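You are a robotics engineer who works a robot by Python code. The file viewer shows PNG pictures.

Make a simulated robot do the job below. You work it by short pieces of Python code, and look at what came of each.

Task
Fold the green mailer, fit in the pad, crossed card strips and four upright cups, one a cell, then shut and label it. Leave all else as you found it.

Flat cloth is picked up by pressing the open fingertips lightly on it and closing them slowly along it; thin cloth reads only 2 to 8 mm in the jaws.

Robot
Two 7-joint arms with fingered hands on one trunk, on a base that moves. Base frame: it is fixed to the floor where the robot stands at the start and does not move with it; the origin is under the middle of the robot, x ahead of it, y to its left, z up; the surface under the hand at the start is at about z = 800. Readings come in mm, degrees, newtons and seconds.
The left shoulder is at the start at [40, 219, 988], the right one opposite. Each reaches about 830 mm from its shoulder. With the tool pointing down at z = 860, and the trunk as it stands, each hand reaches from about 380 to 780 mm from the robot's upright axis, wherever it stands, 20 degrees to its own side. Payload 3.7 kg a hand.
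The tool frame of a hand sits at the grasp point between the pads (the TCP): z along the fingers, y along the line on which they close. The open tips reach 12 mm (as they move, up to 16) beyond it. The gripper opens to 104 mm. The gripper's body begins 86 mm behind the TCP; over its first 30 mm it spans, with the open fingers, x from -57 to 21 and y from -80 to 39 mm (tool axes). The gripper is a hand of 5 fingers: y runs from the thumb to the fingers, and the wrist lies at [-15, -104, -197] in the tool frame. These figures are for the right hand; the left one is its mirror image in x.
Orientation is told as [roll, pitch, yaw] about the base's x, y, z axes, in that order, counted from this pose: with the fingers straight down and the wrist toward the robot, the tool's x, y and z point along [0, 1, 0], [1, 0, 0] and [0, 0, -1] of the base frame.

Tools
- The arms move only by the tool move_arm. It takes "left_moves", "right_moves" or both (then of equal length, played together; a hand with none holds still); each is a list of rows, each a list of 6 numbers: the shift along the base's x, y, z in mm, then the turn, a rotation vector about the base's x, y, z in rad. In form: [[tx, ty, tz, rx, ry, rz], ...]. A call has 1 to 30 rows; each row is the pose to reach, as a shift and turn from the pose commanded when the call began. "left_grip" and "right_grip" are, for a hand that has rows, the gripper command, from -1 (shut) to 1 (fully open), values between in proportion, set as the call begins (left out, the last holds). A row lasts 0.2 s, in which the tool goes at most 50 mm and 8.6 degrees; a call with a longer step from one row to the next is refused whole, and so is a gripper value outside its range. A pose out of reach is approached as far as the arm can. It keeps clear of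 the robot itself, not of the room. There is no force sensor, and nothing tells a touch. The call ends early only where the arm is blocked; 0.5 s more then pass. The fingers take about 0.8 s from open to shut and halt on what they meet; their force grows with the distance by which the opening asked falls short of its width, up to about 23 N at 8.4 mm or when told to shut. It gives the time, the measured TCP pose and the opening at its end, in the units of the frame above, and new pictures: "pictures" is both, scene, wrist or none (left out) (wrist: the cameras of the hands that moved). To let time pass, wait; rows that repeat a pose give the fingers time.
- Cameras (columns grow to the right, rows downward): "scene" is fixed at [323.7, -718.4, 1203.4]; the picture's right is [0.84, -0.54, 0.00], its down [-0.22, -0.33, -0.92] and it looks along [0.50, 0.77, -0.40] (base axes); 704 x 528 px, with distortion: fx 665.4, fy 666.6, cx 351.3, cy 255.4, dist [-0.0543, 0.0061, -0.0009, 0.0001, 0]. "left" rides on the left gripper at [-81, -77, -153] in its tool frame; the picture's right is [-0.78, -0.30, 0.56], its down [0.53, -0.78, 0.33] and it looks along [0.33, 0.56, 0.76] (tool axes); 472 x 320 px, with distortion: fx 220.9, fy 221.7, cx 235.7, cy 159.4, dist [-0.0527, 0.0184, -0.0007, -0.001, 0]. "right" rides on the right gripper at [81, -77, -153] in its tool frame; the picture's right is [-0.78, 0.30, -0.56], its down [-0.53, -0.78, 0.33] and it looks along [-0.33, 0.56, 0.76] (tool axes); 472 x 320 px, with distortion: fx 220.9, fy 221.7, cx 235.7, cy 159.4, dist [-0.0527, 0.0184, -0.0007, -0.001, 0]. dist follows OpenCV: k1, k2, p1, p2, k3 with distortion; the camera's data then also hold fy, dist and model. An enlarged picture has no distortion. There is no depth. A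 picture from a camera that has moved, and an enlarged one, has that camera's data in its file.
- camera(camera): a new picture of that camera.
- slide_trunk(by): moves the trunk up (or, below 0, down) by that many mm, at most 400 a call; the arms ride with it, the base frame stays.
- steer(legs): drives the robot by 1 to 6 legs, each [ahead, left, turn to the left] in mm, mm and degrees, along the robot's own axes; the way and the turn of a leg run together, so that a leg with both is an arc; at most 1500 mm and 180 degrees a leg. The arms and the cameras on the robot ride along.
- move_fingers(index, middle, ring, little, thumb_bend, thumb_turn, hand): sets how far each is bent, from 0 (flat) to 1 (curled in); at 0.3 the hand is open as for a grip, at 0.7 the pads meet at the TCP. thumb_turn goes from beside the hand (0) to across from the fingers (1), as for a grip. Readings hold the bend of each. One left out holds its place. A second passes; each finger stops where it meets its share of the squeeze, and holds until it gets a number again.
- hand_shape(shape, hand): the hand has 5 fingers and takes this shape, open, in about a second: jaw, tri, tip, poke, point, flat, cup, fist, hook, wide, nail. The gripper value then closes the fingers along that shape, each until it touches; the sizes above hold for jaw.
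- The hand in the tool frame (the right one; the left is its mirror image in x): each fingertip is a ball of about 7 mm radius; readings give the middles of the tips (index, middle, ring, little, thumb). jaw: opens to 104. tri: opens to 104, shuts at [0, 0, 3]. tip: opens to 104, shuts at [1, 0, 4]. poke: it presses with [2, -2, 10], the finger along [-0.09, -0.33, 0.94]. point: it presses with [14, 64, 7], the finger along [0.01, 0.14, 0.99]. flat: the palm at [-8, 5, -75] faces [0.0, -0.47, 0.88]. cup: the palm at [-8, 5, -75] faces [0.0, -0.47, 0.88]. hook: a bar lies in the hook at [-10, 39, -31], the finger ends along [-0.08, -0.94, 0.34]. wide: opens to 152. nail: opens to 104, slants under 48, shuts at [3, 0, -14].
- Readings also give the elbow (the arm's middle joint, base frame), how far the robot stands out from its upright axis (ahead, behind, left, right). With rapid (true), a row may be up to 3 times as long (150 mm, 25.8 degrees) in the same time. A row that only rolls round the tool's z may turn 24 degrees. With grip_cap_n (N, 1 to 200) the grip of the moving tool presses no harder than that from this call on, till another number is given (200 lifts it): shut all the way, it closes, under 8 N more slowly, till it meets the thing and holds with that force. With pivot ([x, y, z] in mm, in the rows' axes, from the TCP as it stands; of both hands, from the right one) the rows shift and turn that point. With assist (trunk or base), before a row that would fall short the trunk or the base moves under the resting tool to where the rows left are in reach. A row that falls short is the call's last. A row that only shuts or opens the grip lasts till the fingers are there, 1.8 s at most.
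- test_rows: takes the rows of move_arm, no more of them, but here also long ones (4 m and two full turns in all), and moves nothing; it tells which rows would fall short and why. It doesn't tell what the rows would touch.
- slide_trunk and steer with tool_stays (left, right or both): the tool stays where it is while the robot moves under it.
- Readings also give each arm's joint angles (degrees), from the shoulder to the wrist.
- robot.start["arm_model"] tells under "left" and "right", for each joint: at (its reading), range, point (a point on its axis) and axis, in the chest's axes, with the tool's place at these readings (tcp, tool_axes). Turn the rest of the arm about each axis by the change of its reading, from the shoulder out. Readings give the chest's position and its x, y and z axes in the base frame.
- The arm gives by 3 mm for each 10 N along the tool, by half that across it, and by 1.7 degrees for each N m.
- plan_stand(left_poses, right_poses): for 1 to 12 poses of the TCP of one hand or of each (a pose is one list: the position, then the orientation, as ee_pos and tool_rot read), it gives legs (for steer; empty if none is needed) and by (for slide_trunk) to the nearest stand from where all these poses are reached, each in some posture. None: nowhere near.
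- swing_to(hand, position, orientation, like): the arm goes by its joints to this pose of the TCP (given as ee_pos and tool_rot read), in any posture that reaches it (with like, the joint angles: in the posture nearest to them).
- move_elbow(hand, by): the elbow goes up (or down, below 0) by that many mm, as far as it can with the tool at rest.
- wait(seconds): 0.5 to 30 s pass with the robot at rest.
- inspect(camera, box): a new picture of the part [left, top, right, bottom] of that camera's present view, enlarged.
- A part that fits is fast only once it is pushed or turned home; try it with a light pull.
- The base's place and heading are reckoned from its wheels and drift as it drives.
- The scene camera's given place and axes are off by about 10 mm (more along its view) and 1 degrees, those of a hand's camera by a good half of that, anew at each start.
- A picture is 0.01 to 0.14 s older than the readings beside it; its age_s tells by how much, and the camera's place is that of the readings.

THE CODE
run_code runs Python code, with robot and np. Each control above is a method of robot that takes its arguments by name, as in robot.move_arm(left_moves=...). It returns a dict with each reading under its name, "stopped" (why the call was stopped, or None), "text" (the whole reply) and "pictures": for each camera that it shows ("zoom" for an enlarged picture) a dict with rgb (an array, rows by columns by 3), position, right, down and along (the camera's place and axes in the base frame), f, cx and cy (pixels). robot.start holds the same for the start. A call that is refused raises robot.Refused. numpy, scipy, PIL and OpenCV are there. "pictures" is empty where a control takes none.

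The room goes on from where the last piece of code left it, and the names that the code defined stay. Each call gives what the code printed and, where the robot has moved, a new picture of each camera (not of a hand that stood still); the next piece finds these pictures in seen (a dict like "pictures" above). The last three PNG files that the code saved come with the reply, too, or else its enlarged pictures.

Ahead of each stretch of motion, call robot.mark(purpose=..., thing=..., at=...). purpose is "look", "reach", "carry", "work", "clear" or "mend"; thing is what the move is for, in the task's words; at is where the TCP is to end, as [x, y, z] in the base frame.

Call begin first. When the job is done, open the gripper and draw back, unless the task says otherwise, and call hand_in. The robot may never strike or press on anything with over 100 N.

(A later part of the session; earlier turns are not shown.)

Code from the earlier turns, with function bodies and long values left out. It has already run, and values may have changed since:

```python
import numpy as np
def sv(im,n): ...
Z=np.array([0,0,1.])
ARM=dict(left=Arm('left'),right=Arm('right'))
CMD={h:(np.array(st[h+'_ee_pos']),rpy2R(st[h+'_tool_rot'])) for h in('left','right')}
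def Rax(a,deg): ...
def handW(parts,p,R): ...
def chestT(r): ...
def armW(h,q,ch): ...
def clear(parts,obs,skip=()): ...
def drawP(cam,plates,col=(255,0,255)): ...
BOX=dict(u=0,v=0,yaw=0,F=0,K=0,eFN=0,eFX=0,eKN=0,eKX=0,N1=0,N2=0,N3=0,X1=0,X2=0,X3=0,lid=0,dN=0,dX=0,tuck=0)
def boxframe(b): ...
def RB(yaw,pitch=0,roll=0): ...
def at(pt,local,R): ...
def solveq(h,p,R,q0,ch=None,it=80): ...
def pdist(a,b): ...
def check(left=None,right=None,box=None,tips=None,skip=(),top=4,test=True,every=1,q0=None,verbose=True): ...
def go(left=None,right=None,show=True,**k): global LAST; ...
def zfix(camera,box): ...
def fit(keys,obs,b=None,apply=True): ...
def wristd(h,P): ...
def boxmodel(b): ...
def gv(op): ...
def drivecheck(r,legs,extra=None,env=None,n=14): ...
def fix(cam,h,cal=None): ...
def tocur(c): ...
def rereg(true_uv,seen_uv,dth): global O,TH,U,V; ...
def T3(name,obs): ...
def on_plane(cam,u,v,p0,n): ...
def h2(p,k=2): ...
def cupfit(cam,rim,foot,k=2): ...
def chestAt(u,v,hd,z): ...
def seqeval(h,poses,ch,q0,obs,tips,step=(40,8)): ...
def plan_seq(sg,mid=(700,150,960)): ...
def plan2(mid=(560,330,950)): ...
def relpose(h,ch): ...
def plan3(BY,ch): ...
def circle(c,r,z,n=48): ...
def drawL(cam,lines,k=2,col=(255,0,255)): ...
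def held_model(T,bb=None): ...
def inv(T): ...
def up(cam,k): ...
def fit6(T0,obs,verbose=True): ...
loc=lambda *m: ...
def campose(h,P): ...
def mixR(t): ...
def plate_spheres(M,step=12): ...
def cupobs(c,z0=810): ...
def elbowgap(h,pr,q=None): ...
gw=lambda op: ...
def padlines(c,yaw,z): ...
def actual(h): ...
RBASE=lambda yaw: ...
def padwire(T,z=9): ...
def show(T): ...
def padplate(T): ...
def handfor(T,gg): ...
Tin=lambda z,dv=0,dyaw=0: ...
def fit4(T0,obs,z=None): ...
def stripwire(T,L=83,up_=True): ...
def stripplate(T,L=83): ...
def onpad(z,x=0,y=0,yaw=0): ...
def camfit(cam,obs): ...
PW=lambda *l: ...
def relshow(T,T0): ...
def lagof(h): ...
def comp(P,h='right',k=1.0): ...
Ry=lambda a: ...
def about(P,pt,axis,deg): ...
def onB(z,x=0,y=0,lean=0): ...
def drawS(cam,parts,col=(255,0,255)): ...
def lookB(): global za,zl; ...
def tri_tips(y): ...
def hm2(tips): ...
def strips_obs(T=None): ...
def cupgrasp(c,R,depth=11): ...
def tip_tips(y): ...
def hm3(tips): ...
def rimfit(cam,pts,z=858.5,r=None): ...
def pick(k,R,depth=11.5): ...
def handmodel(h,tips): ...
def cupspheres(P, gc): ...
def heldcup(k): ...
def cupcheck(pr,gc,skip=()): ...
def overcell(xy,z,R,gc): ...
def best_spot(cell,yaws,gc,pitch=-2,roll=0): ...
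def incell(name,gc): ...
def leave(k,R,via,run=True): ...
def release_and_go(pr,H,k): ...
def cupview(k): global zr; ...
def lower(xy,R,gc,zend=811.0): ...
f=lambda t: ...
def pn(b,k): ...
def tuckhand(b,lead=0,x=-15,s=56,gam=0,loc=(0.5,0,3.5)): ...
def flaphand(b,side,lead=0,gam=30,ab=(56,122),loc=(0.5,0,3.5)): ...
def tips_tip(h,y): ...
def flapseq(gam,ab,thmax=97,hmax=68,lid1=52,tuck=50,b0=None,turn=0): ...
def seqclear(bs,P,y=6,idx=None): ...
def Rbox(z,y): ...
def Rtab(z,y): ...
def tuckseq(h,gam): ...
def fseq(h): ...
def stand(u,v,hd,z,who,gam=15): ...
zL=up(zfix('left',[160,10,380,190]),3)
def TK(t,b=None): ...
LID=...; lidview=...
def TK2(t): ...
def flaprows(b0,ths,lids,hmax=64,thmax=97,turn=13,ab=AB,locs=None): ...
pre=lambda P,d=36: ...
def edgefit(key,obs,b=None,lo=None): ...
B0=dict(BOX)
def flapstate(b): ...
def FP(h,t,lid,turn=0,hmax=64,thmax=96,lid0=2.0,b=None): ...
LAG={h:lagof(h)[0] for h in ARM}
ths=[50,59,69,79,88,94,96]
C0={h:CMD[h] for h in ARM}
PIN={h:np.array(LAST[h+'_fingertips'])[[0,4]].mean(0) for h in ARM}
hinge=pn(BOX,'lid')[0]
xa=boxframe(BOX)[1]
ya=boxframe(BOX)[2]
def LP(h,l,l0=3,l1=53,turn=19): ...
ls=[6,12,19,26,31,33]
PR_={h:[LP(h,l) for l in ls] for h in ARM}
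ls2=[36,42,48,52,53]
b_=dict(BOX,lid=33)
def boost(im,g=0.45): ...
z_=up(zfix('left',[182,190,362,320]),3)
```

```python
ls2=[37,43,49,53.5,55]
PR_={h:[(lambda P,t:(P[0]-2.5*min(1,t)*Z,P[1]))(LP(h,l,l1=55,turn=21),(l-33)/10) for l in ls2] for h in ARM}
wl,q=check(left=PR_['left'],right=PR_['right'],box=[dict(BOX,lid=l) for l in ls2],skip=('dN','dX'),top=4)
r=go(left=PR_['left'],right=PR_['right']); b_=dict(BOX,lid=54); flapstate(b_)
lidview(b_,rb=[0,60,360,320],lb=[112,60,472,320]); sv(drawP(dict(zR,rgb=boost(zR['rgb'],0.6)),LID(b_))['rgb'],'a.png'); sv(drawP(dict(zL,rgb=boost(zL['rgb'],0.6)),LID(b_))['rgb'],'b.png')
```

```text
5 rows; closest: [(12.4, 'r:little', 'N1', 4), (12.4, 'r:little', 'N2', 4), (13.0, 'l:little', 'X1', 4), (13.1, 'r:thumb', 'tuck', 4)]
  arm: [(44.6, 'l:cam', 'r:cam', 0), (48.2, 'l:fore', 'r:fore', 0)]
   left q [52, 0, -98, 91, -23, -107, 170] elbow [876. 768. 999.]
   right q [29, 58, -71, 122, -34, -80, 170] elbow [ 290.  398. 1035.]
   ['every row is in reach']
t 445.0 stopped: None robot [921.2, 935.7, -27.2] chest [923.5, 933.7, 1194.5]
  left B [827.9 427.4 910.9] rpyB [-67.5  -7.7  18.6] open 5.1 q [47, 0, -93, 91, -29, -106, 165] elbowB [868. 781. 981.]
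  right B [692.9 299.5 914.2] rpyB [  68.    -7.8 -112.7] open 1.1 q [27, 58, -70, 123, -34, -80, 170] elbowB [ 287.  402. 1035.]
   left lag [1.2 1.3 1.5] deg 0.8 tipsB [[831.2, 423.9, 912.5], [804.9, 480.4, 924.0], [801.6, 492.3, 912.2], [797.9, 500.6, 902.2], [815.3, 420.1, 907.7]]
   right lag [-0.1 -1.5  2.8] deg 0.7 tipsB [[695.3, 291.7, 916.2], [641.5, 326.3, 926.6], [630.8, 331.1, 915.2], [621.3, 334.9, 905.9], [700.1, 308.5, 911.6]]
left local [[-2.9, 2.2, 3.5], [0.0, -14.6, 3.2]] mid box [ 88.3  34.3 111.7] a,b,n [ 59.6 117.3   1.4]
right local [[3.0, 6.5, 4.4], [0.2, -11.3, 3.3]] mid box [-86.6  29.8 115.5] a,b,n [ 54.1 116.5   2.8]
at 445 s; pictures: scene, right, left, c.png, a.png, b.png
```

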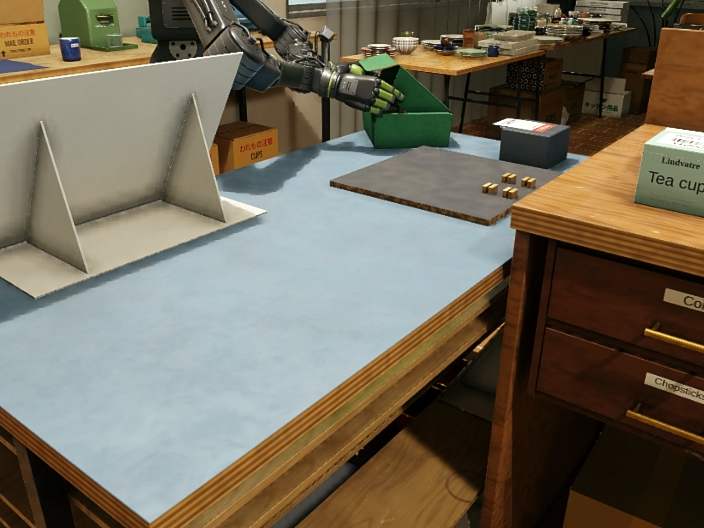

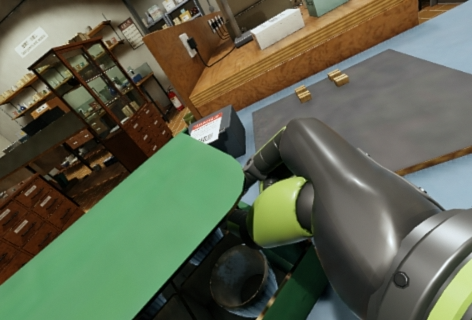

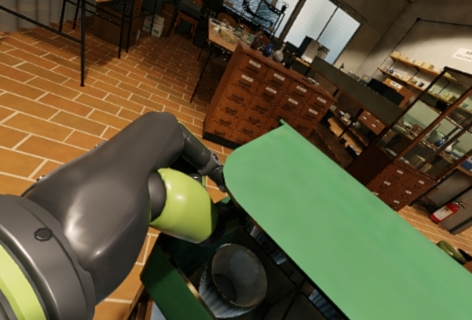

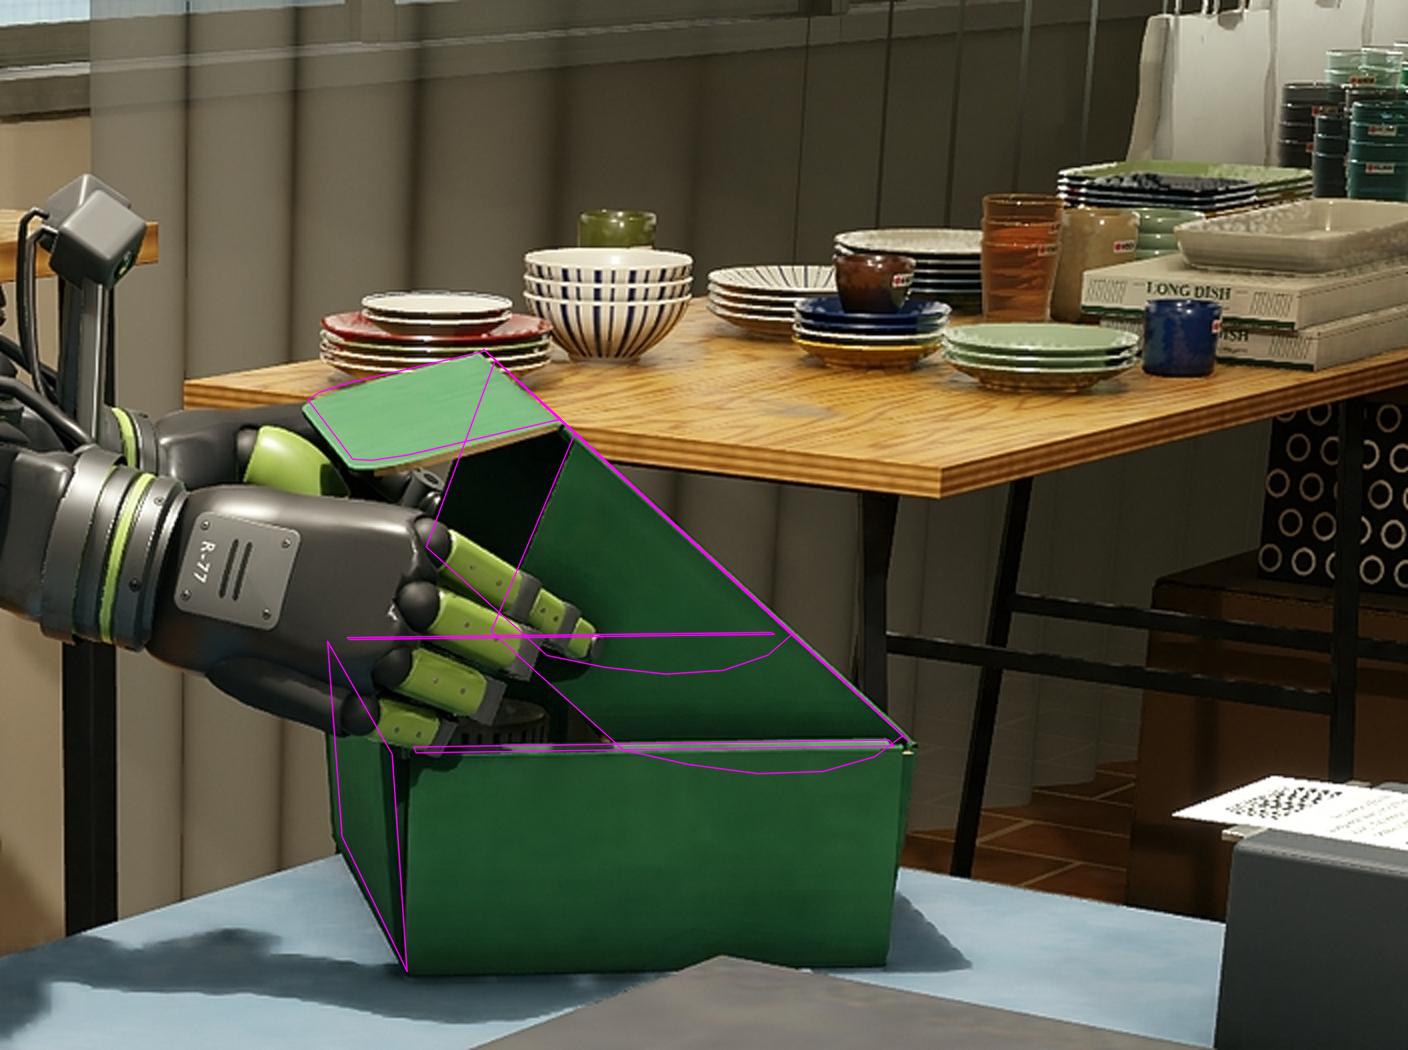

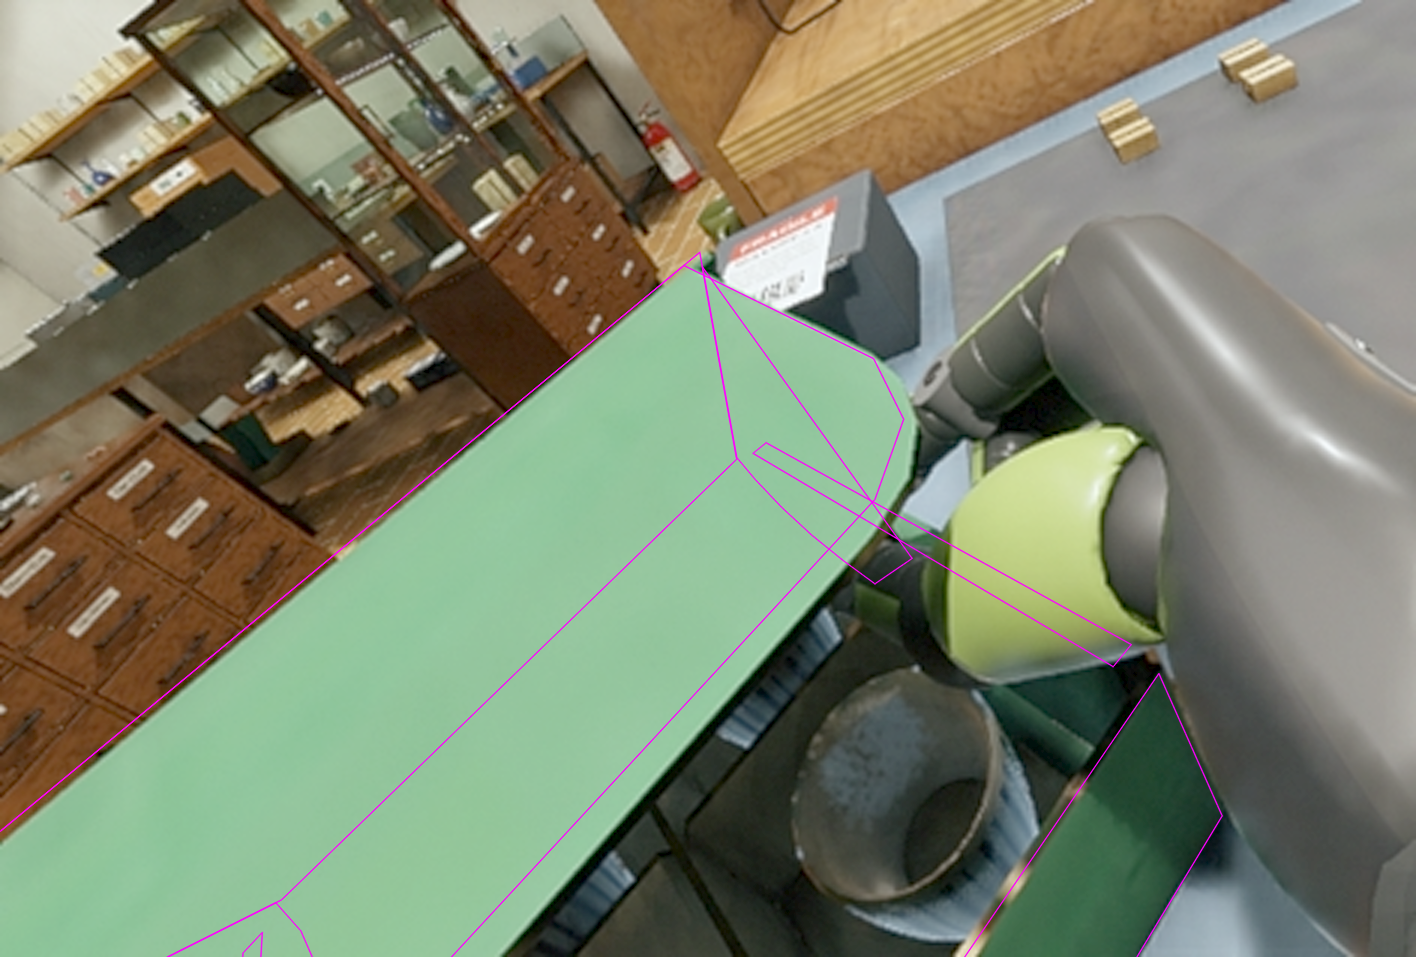

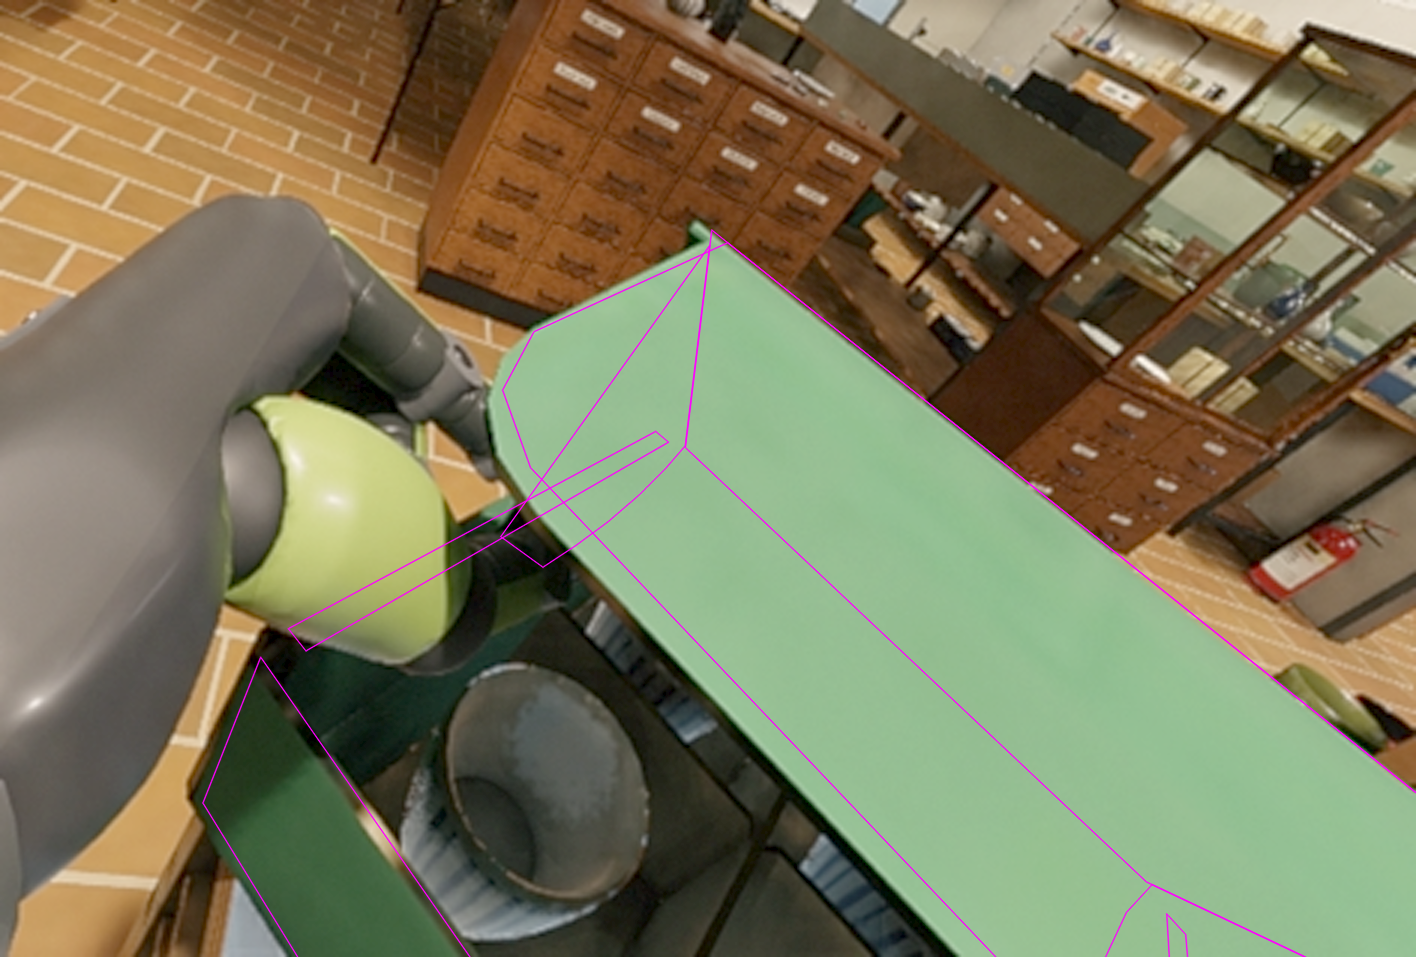

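```python
robot.mark(purpose='clear',thing='mailer dust flaps',at=CMD['right'][0].tolist())
r=go(left=[CMD['left']],right=[CMD['right']],left_grip=gv(26),right_grip=gv(26)); BOX.update(lid=54,tuck=55,dN=89,dX=89); flapstate(BOX)
def lv(b=None,**k):
    lidview(b,**{**dict(rb=[0,60,360,320],lb=[112,60,472,320],sb=[340,30,470,160]),**k}); b=b or BOX
    sv(drawP(dict(zR,rgb=boost(zR['rgb'],0.65)),LID(b))['rgb'],'a.png'); sv(drawP(dict(zL,rgb=boost(zL['rgb'],0.65)),LID(b))['rgb'],'b.png')
lv()
```

```text
t 446.5 stopped: None robot [921.2, 935.7, -27.2] chest [924.0, 933.5, 1194.4]
  left B [827.1 423.8 908.5] rpyB [-67.2  -7.7  17.7] open 29.7 q [47, 0, -93, 91, -29, -105, 165] elbowB [868. 781. 981.]
  right B [690.5 300.2 912.4] rpyB [  67.4   -7.6 -112.4] open 26.7 q [27, 58, -70, 123, -34, -80, 170] elbowB [ 290.  400. 1034.]
   left lag [ 0.4 -2.3 -0.9] deg 0.2 tipsB [[848.7, 426.6, 909.9], [807.9, 468.6, 917.6], [802.1, 480.4, 905.8], [798.9, 489.9, 897.9], [808.7, 415.4, 904.5]]
   right lag [-2.5 -0.8  1. ] deg 0.2 tipsB [[685.9, 280.3, 913.7], [648.1, 323.3, 922.6], [635.7, 331.1, 910.3], [627.1, 333.6, 902.9], [700.8, 318.2, 908.9]]
left local [[-0.1, 21.5, 4.2], [0.2, -20.4, 2.7]] mid box [ 91.7  29.8 108.8] a,b,n [ 58.4 112.1   5.3]
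right local [[0.0, 20.1, 3.6], [0.3, -20.9, 2.7]] mid box [-90.4  32.2 112.9] a,b,n [ 56.8 116.5   6.6]
at 446 s; pictures: scene, right, left, c.png, a.png, b.png
```

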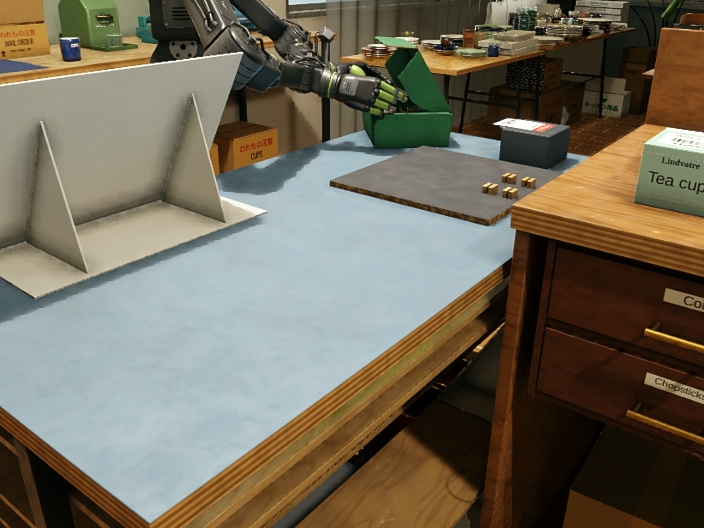

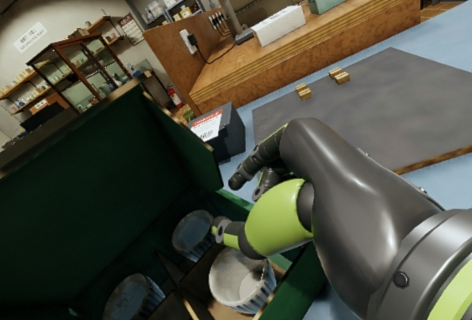

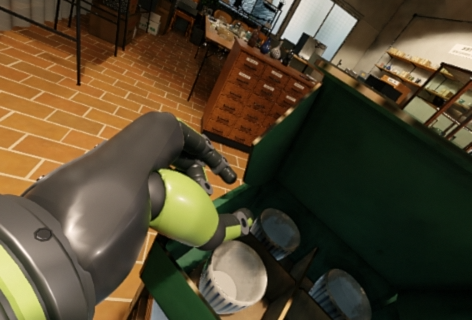

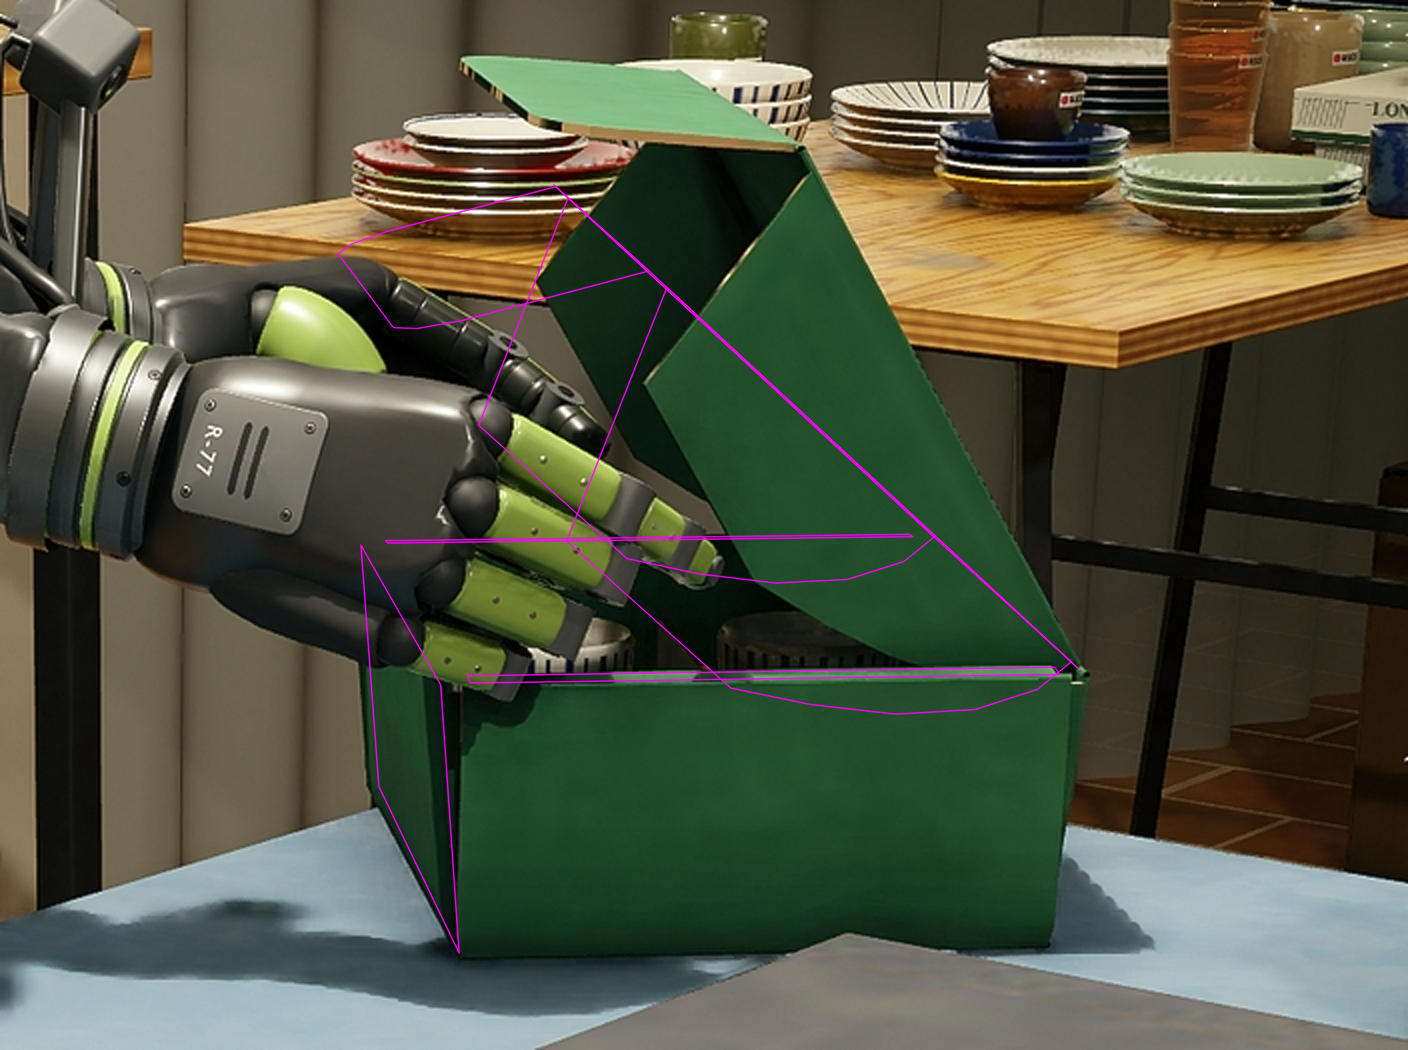

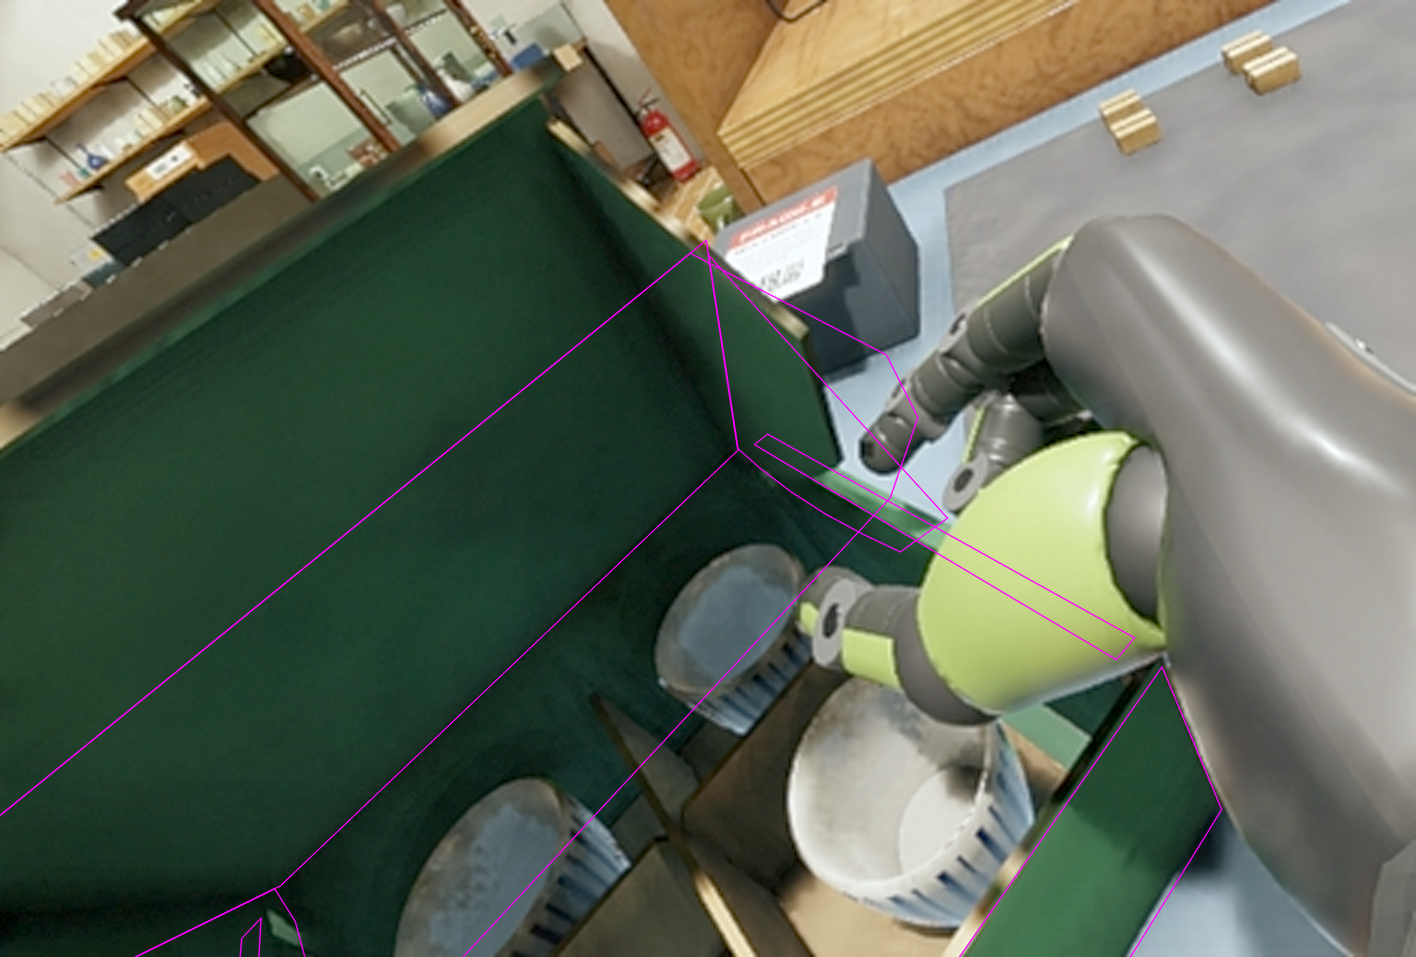

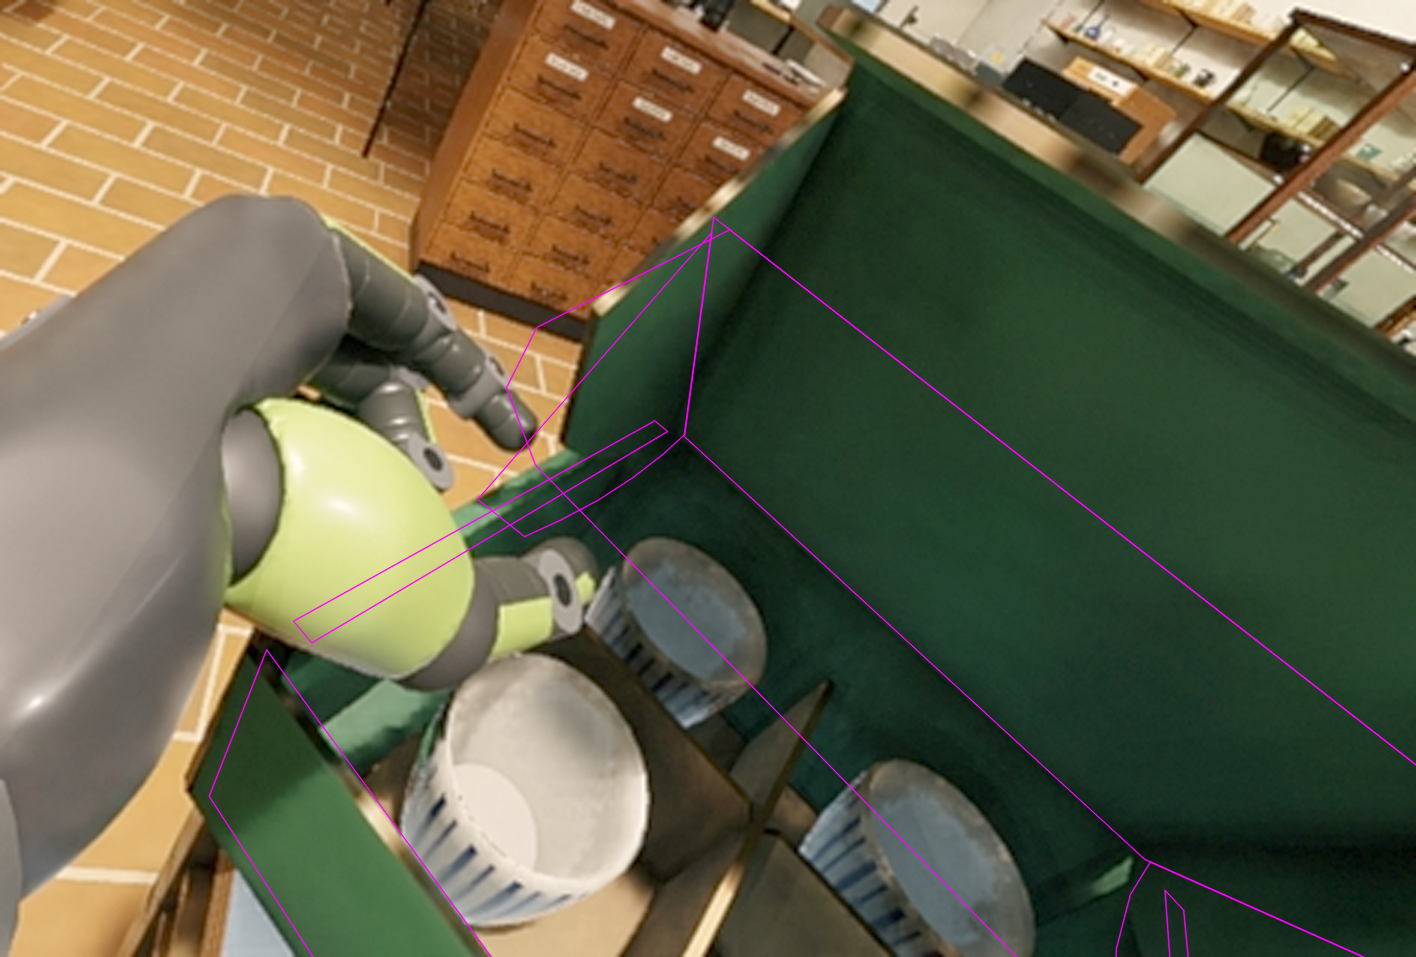

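```python
BOX.update(lid=35)
b_=fit(['lid','dN','dX'],[(zS,1,(803,148),('lid',-96,170)),(zS,1,(645,382),('dN',69.5,138.5)),(zS,1,(537,285),('dX',69.5,138.5)),(zR,1,(805,336),('dN',69.5,138.5)),(zR,1,(840,462),('dN',69.5,74)),(zL,1,(597,312),('dX',69.5,138.5)),(zL,1,(563,443),('dX',69.5,74))],apply=False)
b_=fit(['u','v','yaw','lid'],[(zR,1,(805,336),('dN',69.5,138.5)),(zR,1,(840,462),('dN',69.5,74)),(zL,1,(597,312),('dX',69.5,138.5)),(zL,1,(563,443),('dX',69.5,74)),(zL,1,(842,92),('dX',0,164)),(zR,1,(550,122),('dN',0,164)),(zL,1,(192,790),('F',105,0))],b=dict(BOX,dN=87,dX=87),apply=False); print(BOX['u'],BOX['v'],BOX['yaw'])
sv(drawP(zS,boxmodel(b_))['rgb'],'c.png'); sv(drawP(dict(zR,rgb=boost(zR['rgb'],0.65)),LID(b_))['rgb'],'a.png'); sv(drawP(dict(zL,rgb=boost(zL['rgb'],0.65)),LID(b_))['rgb'],'b.png')
```

```text
{'lid': 36.2, 'dN': 86.1, 'dX': 83.3} res mm [1.4 1.4 2.8 1.2 3.1 1.2 0.7]
{'u': 782.0, 'v': 340.0, 'yaw': 43.2, 'lid': 36.0} res mm [3.  4.4 1.6 2.3 3.7 3.  2.1]
781.55 336.91999999999996 42.7
at 446 s; pictures: c.png, a.png, b.png
```

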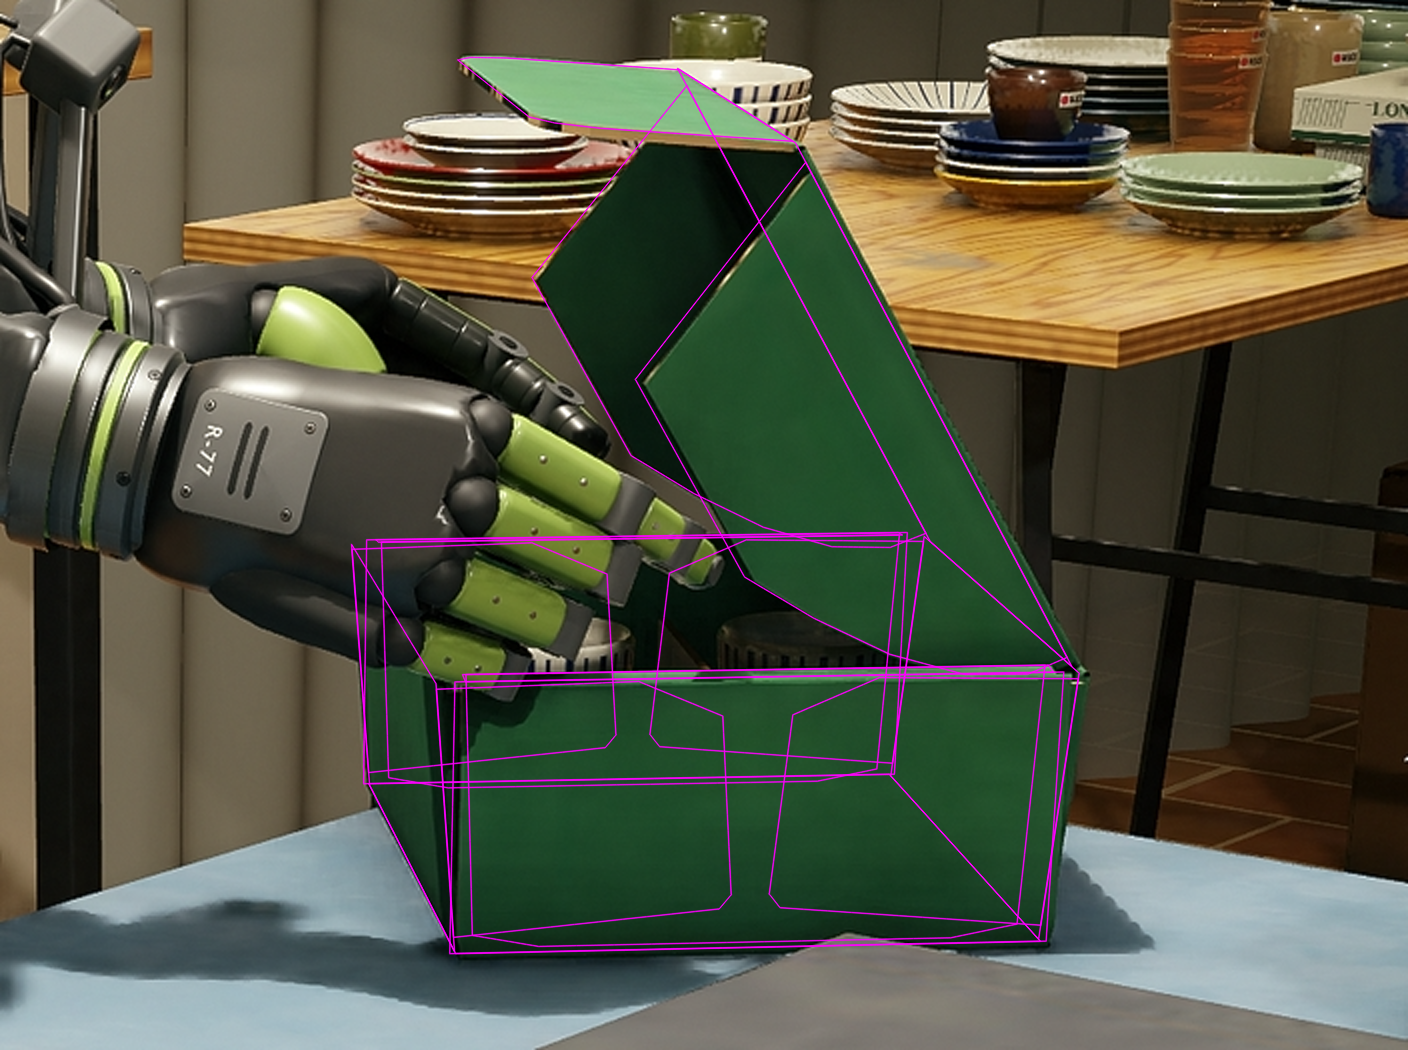

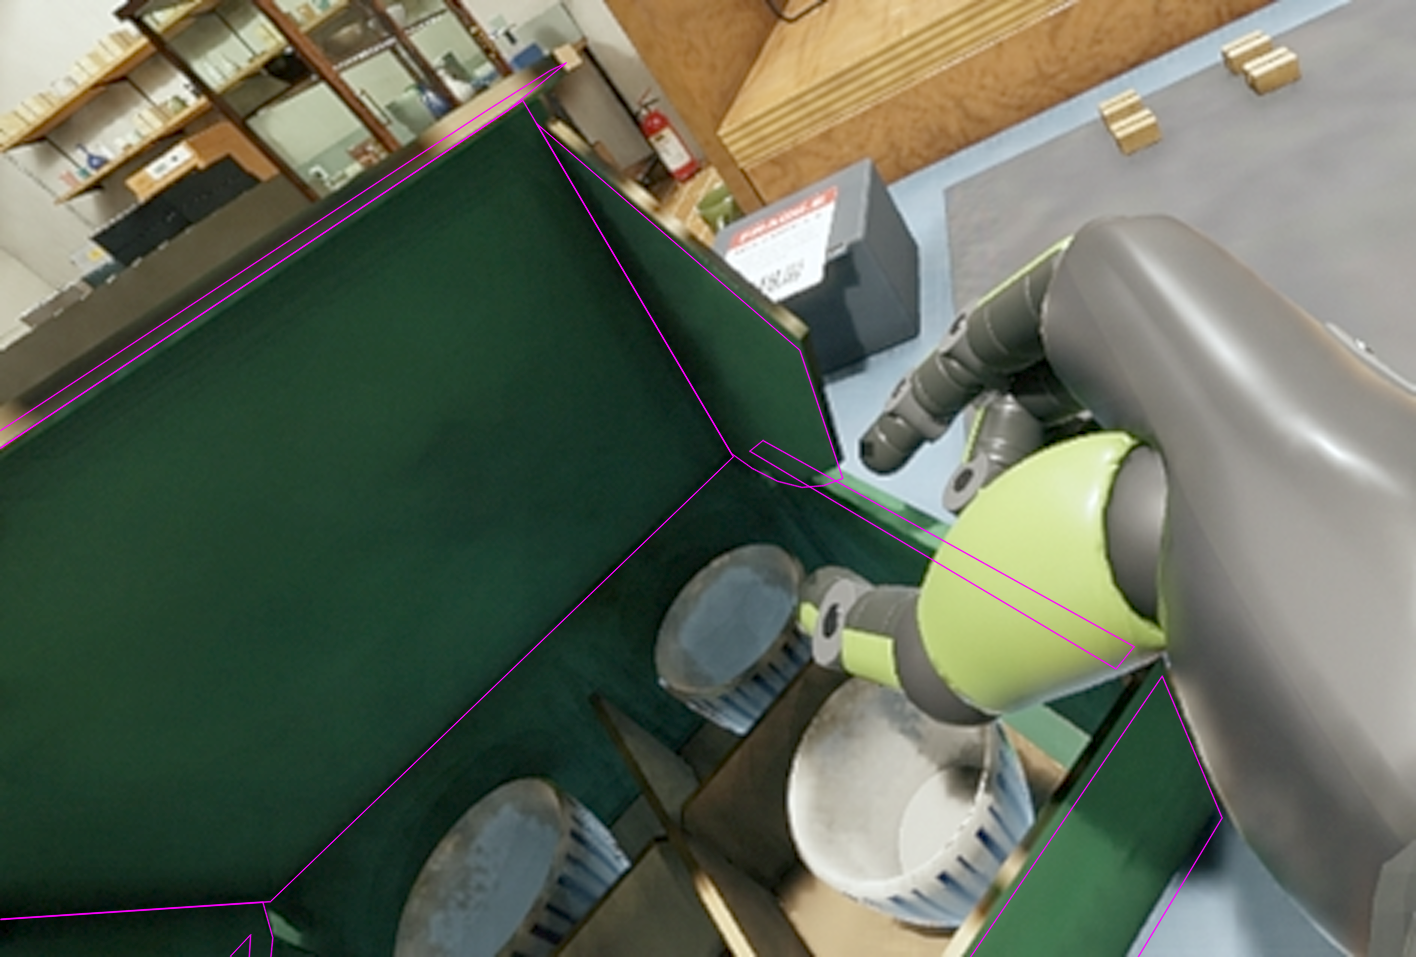

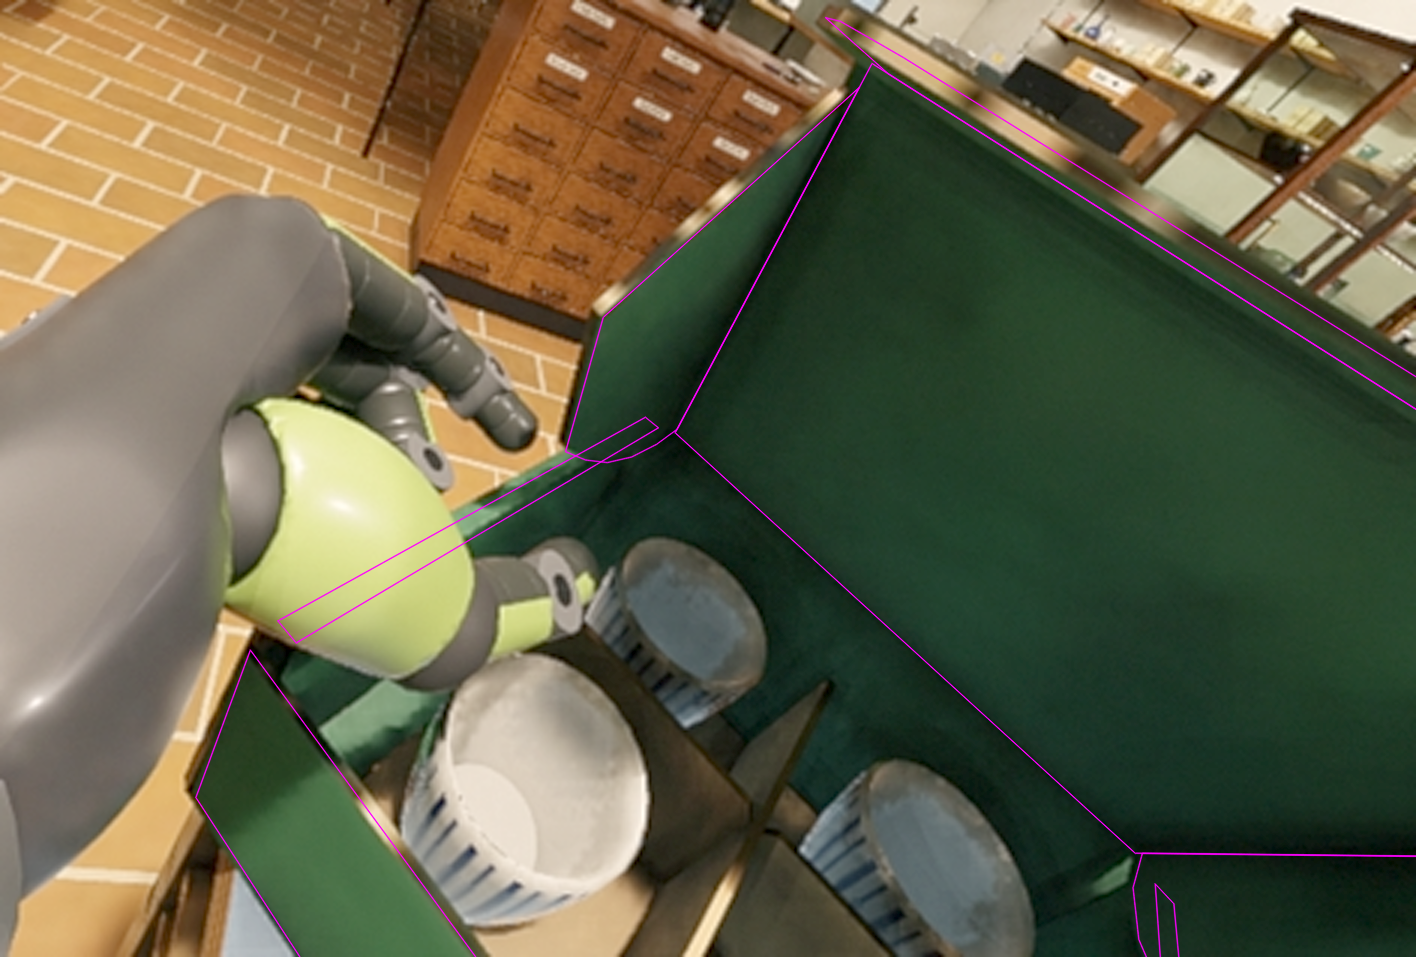

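```python
BOX.update(u=781.8,v=338.0,yaw=43.0,lid=36,dN=87,dX=87,tuck=55)
TC={h:tips_tip(h,6.5) for h in ARM}
def touch(h,b,panel,x,s,R,gap=0):
    o,e1,e2,n=pn(b,panel); T=TC[h][[0,4]]@R.T; k=np.argmax(T@n)     # the ball that meets the outer face first
    m=T.mean(0); return (o+x*e1+s*e2-(8.5+gap)*n-m-((T[k]-m)@n)*n,R)
def Rhs(h,tilt,yaw):   # thumb-up pose, pointing at the back wall, tilted down, turned inward
    sg=1 if h=='right' else -1; t,y=np.radians([tilt,yaw])
    return Rbox((sg*np.sin(y)*np.cos(t),-np.cos(y)*np.cos(t),-np.sin(t)),(-sg*np.cos(y),-np.sin(y),0))
st=[(36,55),(47,63),(58,72),(62,88),(66,98),(76,97)]
def evalpair(Rr,Rl,xr=-15,xl=20,bl=115,verbose=False):
    qr=np.array(LAST['right_joint angles']); ql=np.array(LAST['left_joint angles']); ch=chestT(LAST); out=[]; m=99; mo=99; jm=99
    for i,(l,t) in enumerate(st+[(96,86)]):
        b=dict(BOX,lid=l,tuck=t); o=boxmodel(b); parts={}
        Pr=touch('right',dict(BOX,lid=min(l,74),tuck=t if l<80 else 97),'tuck',xr,58-1.7*i,Rr)
        qr,e1,_=solveq('right',*Pr,qr); parts['right']={**handW(handmodel('right',TC['right']),*Pr),**armW('right',qr,ch)}
        c1=clear(parts['right'],o,skip=('index_tip','thumb_tip','index','thumb'))[0] if l<80 else (99,)
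        if i>=2:
            Pl=touch('left',b,'lid',xl,bl,Rl); ql,e2,_=solveq('left',*Pl,ql); parts['left']={**handW(handmodel('left',TC['left']),*Pl),**armW('left',ql,ch)}
            c2=clear(parts['left'],o,skip=('index_tip','thumb_tip','index','thumb'))[0]; c3=clear(parts['left'],parts['right'])[0]
            m=min(m,c3[0]); mo=min(mo,c2[0]); 
            if verbose: print(l,t,'R',qr.round(),round(wristd('right',Pr)),round(e1),c1,'| L',ql.round(),round(wristd('left',Pl)),round(e2),c2,c3)
        elif verbose: print(l,t,'R',qr.round(),round(wristd('right',Pr)),round(e1),c1)
        mo=min(mo,c1[0])
    return m,mo
for Rr,Rl in [(Rhs('right',50,35),RB(-110,-20,0)),(Rhs('right',50,45),RB(-100,-20,-20)),(Rhs('right',50,35),RB(-80,-20,-25))]:
    print(evalpair(Rr,Rl,verbose=True))
```

```text
36 55 R [  54.   46.  -53.  137.   23. -110.  129.] 261 0 (6.8, 'ring', 'tuck')
47 63 R [  47.   48.  -57.  141.   16. -108.  133.] 241 0 (12.4, 'ring', 'tuck')
58 72 R [  41.   50.  -62.  142.    7. -104.  137.] 239 0 (15.7, 'middle', 'tuck') | L [ 104.    4. -128.   80.   -1.    1.  115.] 493 0 (35.9, 'middle', 'lid') (54.3, 'cam', 'cam')
62 88 R [  39.   50.  -65.  139.    4. -100.  138.] 253 0 (13.2, 'middle', 'tuck') | L [ 103.    4. -128.   81.   -2.   -1.  115.] 489 0 (37.4, 'middle', 'lid') (43.2, 'cam', 'cam')
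66 98 R [ 37.  50. -66. 136.   1. -98. 139.] 264 0 (10.3, 'middle', 'tuck') | L [ 103.    4. -128.   82.   -2.   -2.  114.] 486 0 (38.7, 'middle', 'lid') (35.7, 'cam', 'cam')
76 97 R [ 35.  50. -68. 135.  -2. -95. 141.] 273 0 (8.9, 'middle', 'tuck') | L [ 100.    5. -128.   84.   -3.   -4.  113.] 481 0 (41.0, 'middle', 'lid') (32.2, 'cam', 'cam')
96 86 R [ 35.  50. -68. 135.  -2. -95. 141.] 273 0 (99,) | L [  94.    5. -127.   83.   -6.   -7.  111.] 484 0 (38.7, 'middle', 'lid') (49.0, 'cam', 'cam')
(32.2, 6.8)
36 55 R [ 57.  55. -56. 138.  30. -94. 126.] 258 0 (5.0, 'ring', 'tuck')
47 63 R [ 50.  58. -60. 142.  22. -93. 130.] 238 0 (10.3, 'ring', 'tuck')
58 72 R [ 37.  57. -57. 142.  11. -90. 130.] 235 2 (12.0, 'middle', 'tuck') | L [  95.    8. -119.   72.  -10.   13.  130.] 516 0 (37.9, 'middle', 'lid') (89.7, 'thumb', 'index_tip')
62 88 R [ 34.  57. -59. 140.   7. -87. 131.] 249 0 (7.9, 'middle', 'tuck') | L [  94.    9. -119.   74.  -10.   12.  130.] 513 0 (38.5, 'middle', 'lid') (82.5, 'thumb_tip', 'index_tip')
66 98 R [ 33.  56. -61. 137.   4. -84. 132.] 261 0 (4.3, 'middle', 'tuck') | L [  94.    9. -119.   75.  -11.   11.  129.] 510 0 (39.0, 'middle', 'lid') (77.1, 'thumb_tip', 'index_tip')
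76 97 R [ 30.  56. -63. 135.  -0. -81. 133.] 270 0 (2.6, 'middle', 'tuck') | L [  91.   10. -119.   76.  -12.    9.  128.] 505 0 (39.3, 'middle', 'lid') (73.9, 'thumb_tip', 'index_tip')
96 86 R [ 30.  56. -62. 135.   0. -82. 133.] 269 0 (99,) | L [  85.   10. -117.   75.  -14.    7.  124.] 508 0 (27.8, 'ring', 'lid') (60.6, 'thumb_tip', 'index_tip')
(60.6, 2.6)
36 55 R [  54.   46.  -53.  137.   23. -110.  129.] 261 0 (6.8, 'ring', 'tuck')
47 63 R [  47.   48.  -57.  141.   16. -108.  133.] 241 0 (12.4, 'ring', 'tuck')
58 72 R [  41.   50.  -62.  142.    7. -104.  137.] 239 0 (15.7, 'middle', 'tuck') | L [  96.   10. -120.   85.   15.  -11.  118.] 478 0 (33.1, 'middle', 'lid') (44.5, 'cam', 'cam')
62 88 R [  39.   50.  -65.  139.    4. -100.  138.] 253 0 (13.2, 'middle', 'tuck') | L [  95.   11. -119.   86.   14.  -12.  118.] 474 0 (33.9, 'middle', 'lid') (37.1, 'cam', 'cam')
66 98 R [ 37.  50. -66. 136.   1. -98. 139.] 264 0 (10.3, 'middle', 'tuck') | L [  94.   11. -119.   87.   13.  -14.  118.] 472 0 (34.7, 'middle', 'lid') (31.4, 'cam', 'cam')
76 97 R [ 35.  50. -68. 135.  -2. -95. 141.] 273 0 (8.9, 'middle', 'tuck') | L [  91.   12. -117.   88.   10.  -16.  117.] 468 0 (35.6, 'middle', 'lid') (27.8, 'cam', 'cam')
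96 86 R [ 35.  50. -68. 135.  -2. -95. 141.] 273 0 (99,) | L [  83.   13. -115.   86.    4.  -17.  116.] 472 0 (24.8, 'ring', 'lid') (33.5, 'cam', 'cam')
(27.8, 6.8)
at 446 s; pictures: none, as the robot has not moved
```

```python
import inspect as _i
from PIL import Image
for c in ['scene','left','right']:
    r=robot.camera(camera=c)
    Image.fromarray(r['pictures'][c]['rgb']).save(f'cur_{c}.png')
print(r['text'][:1500])
```

```text
taken
at 446 s; pictures: cur_scene.png, cur_left.png, cur_right.png
```

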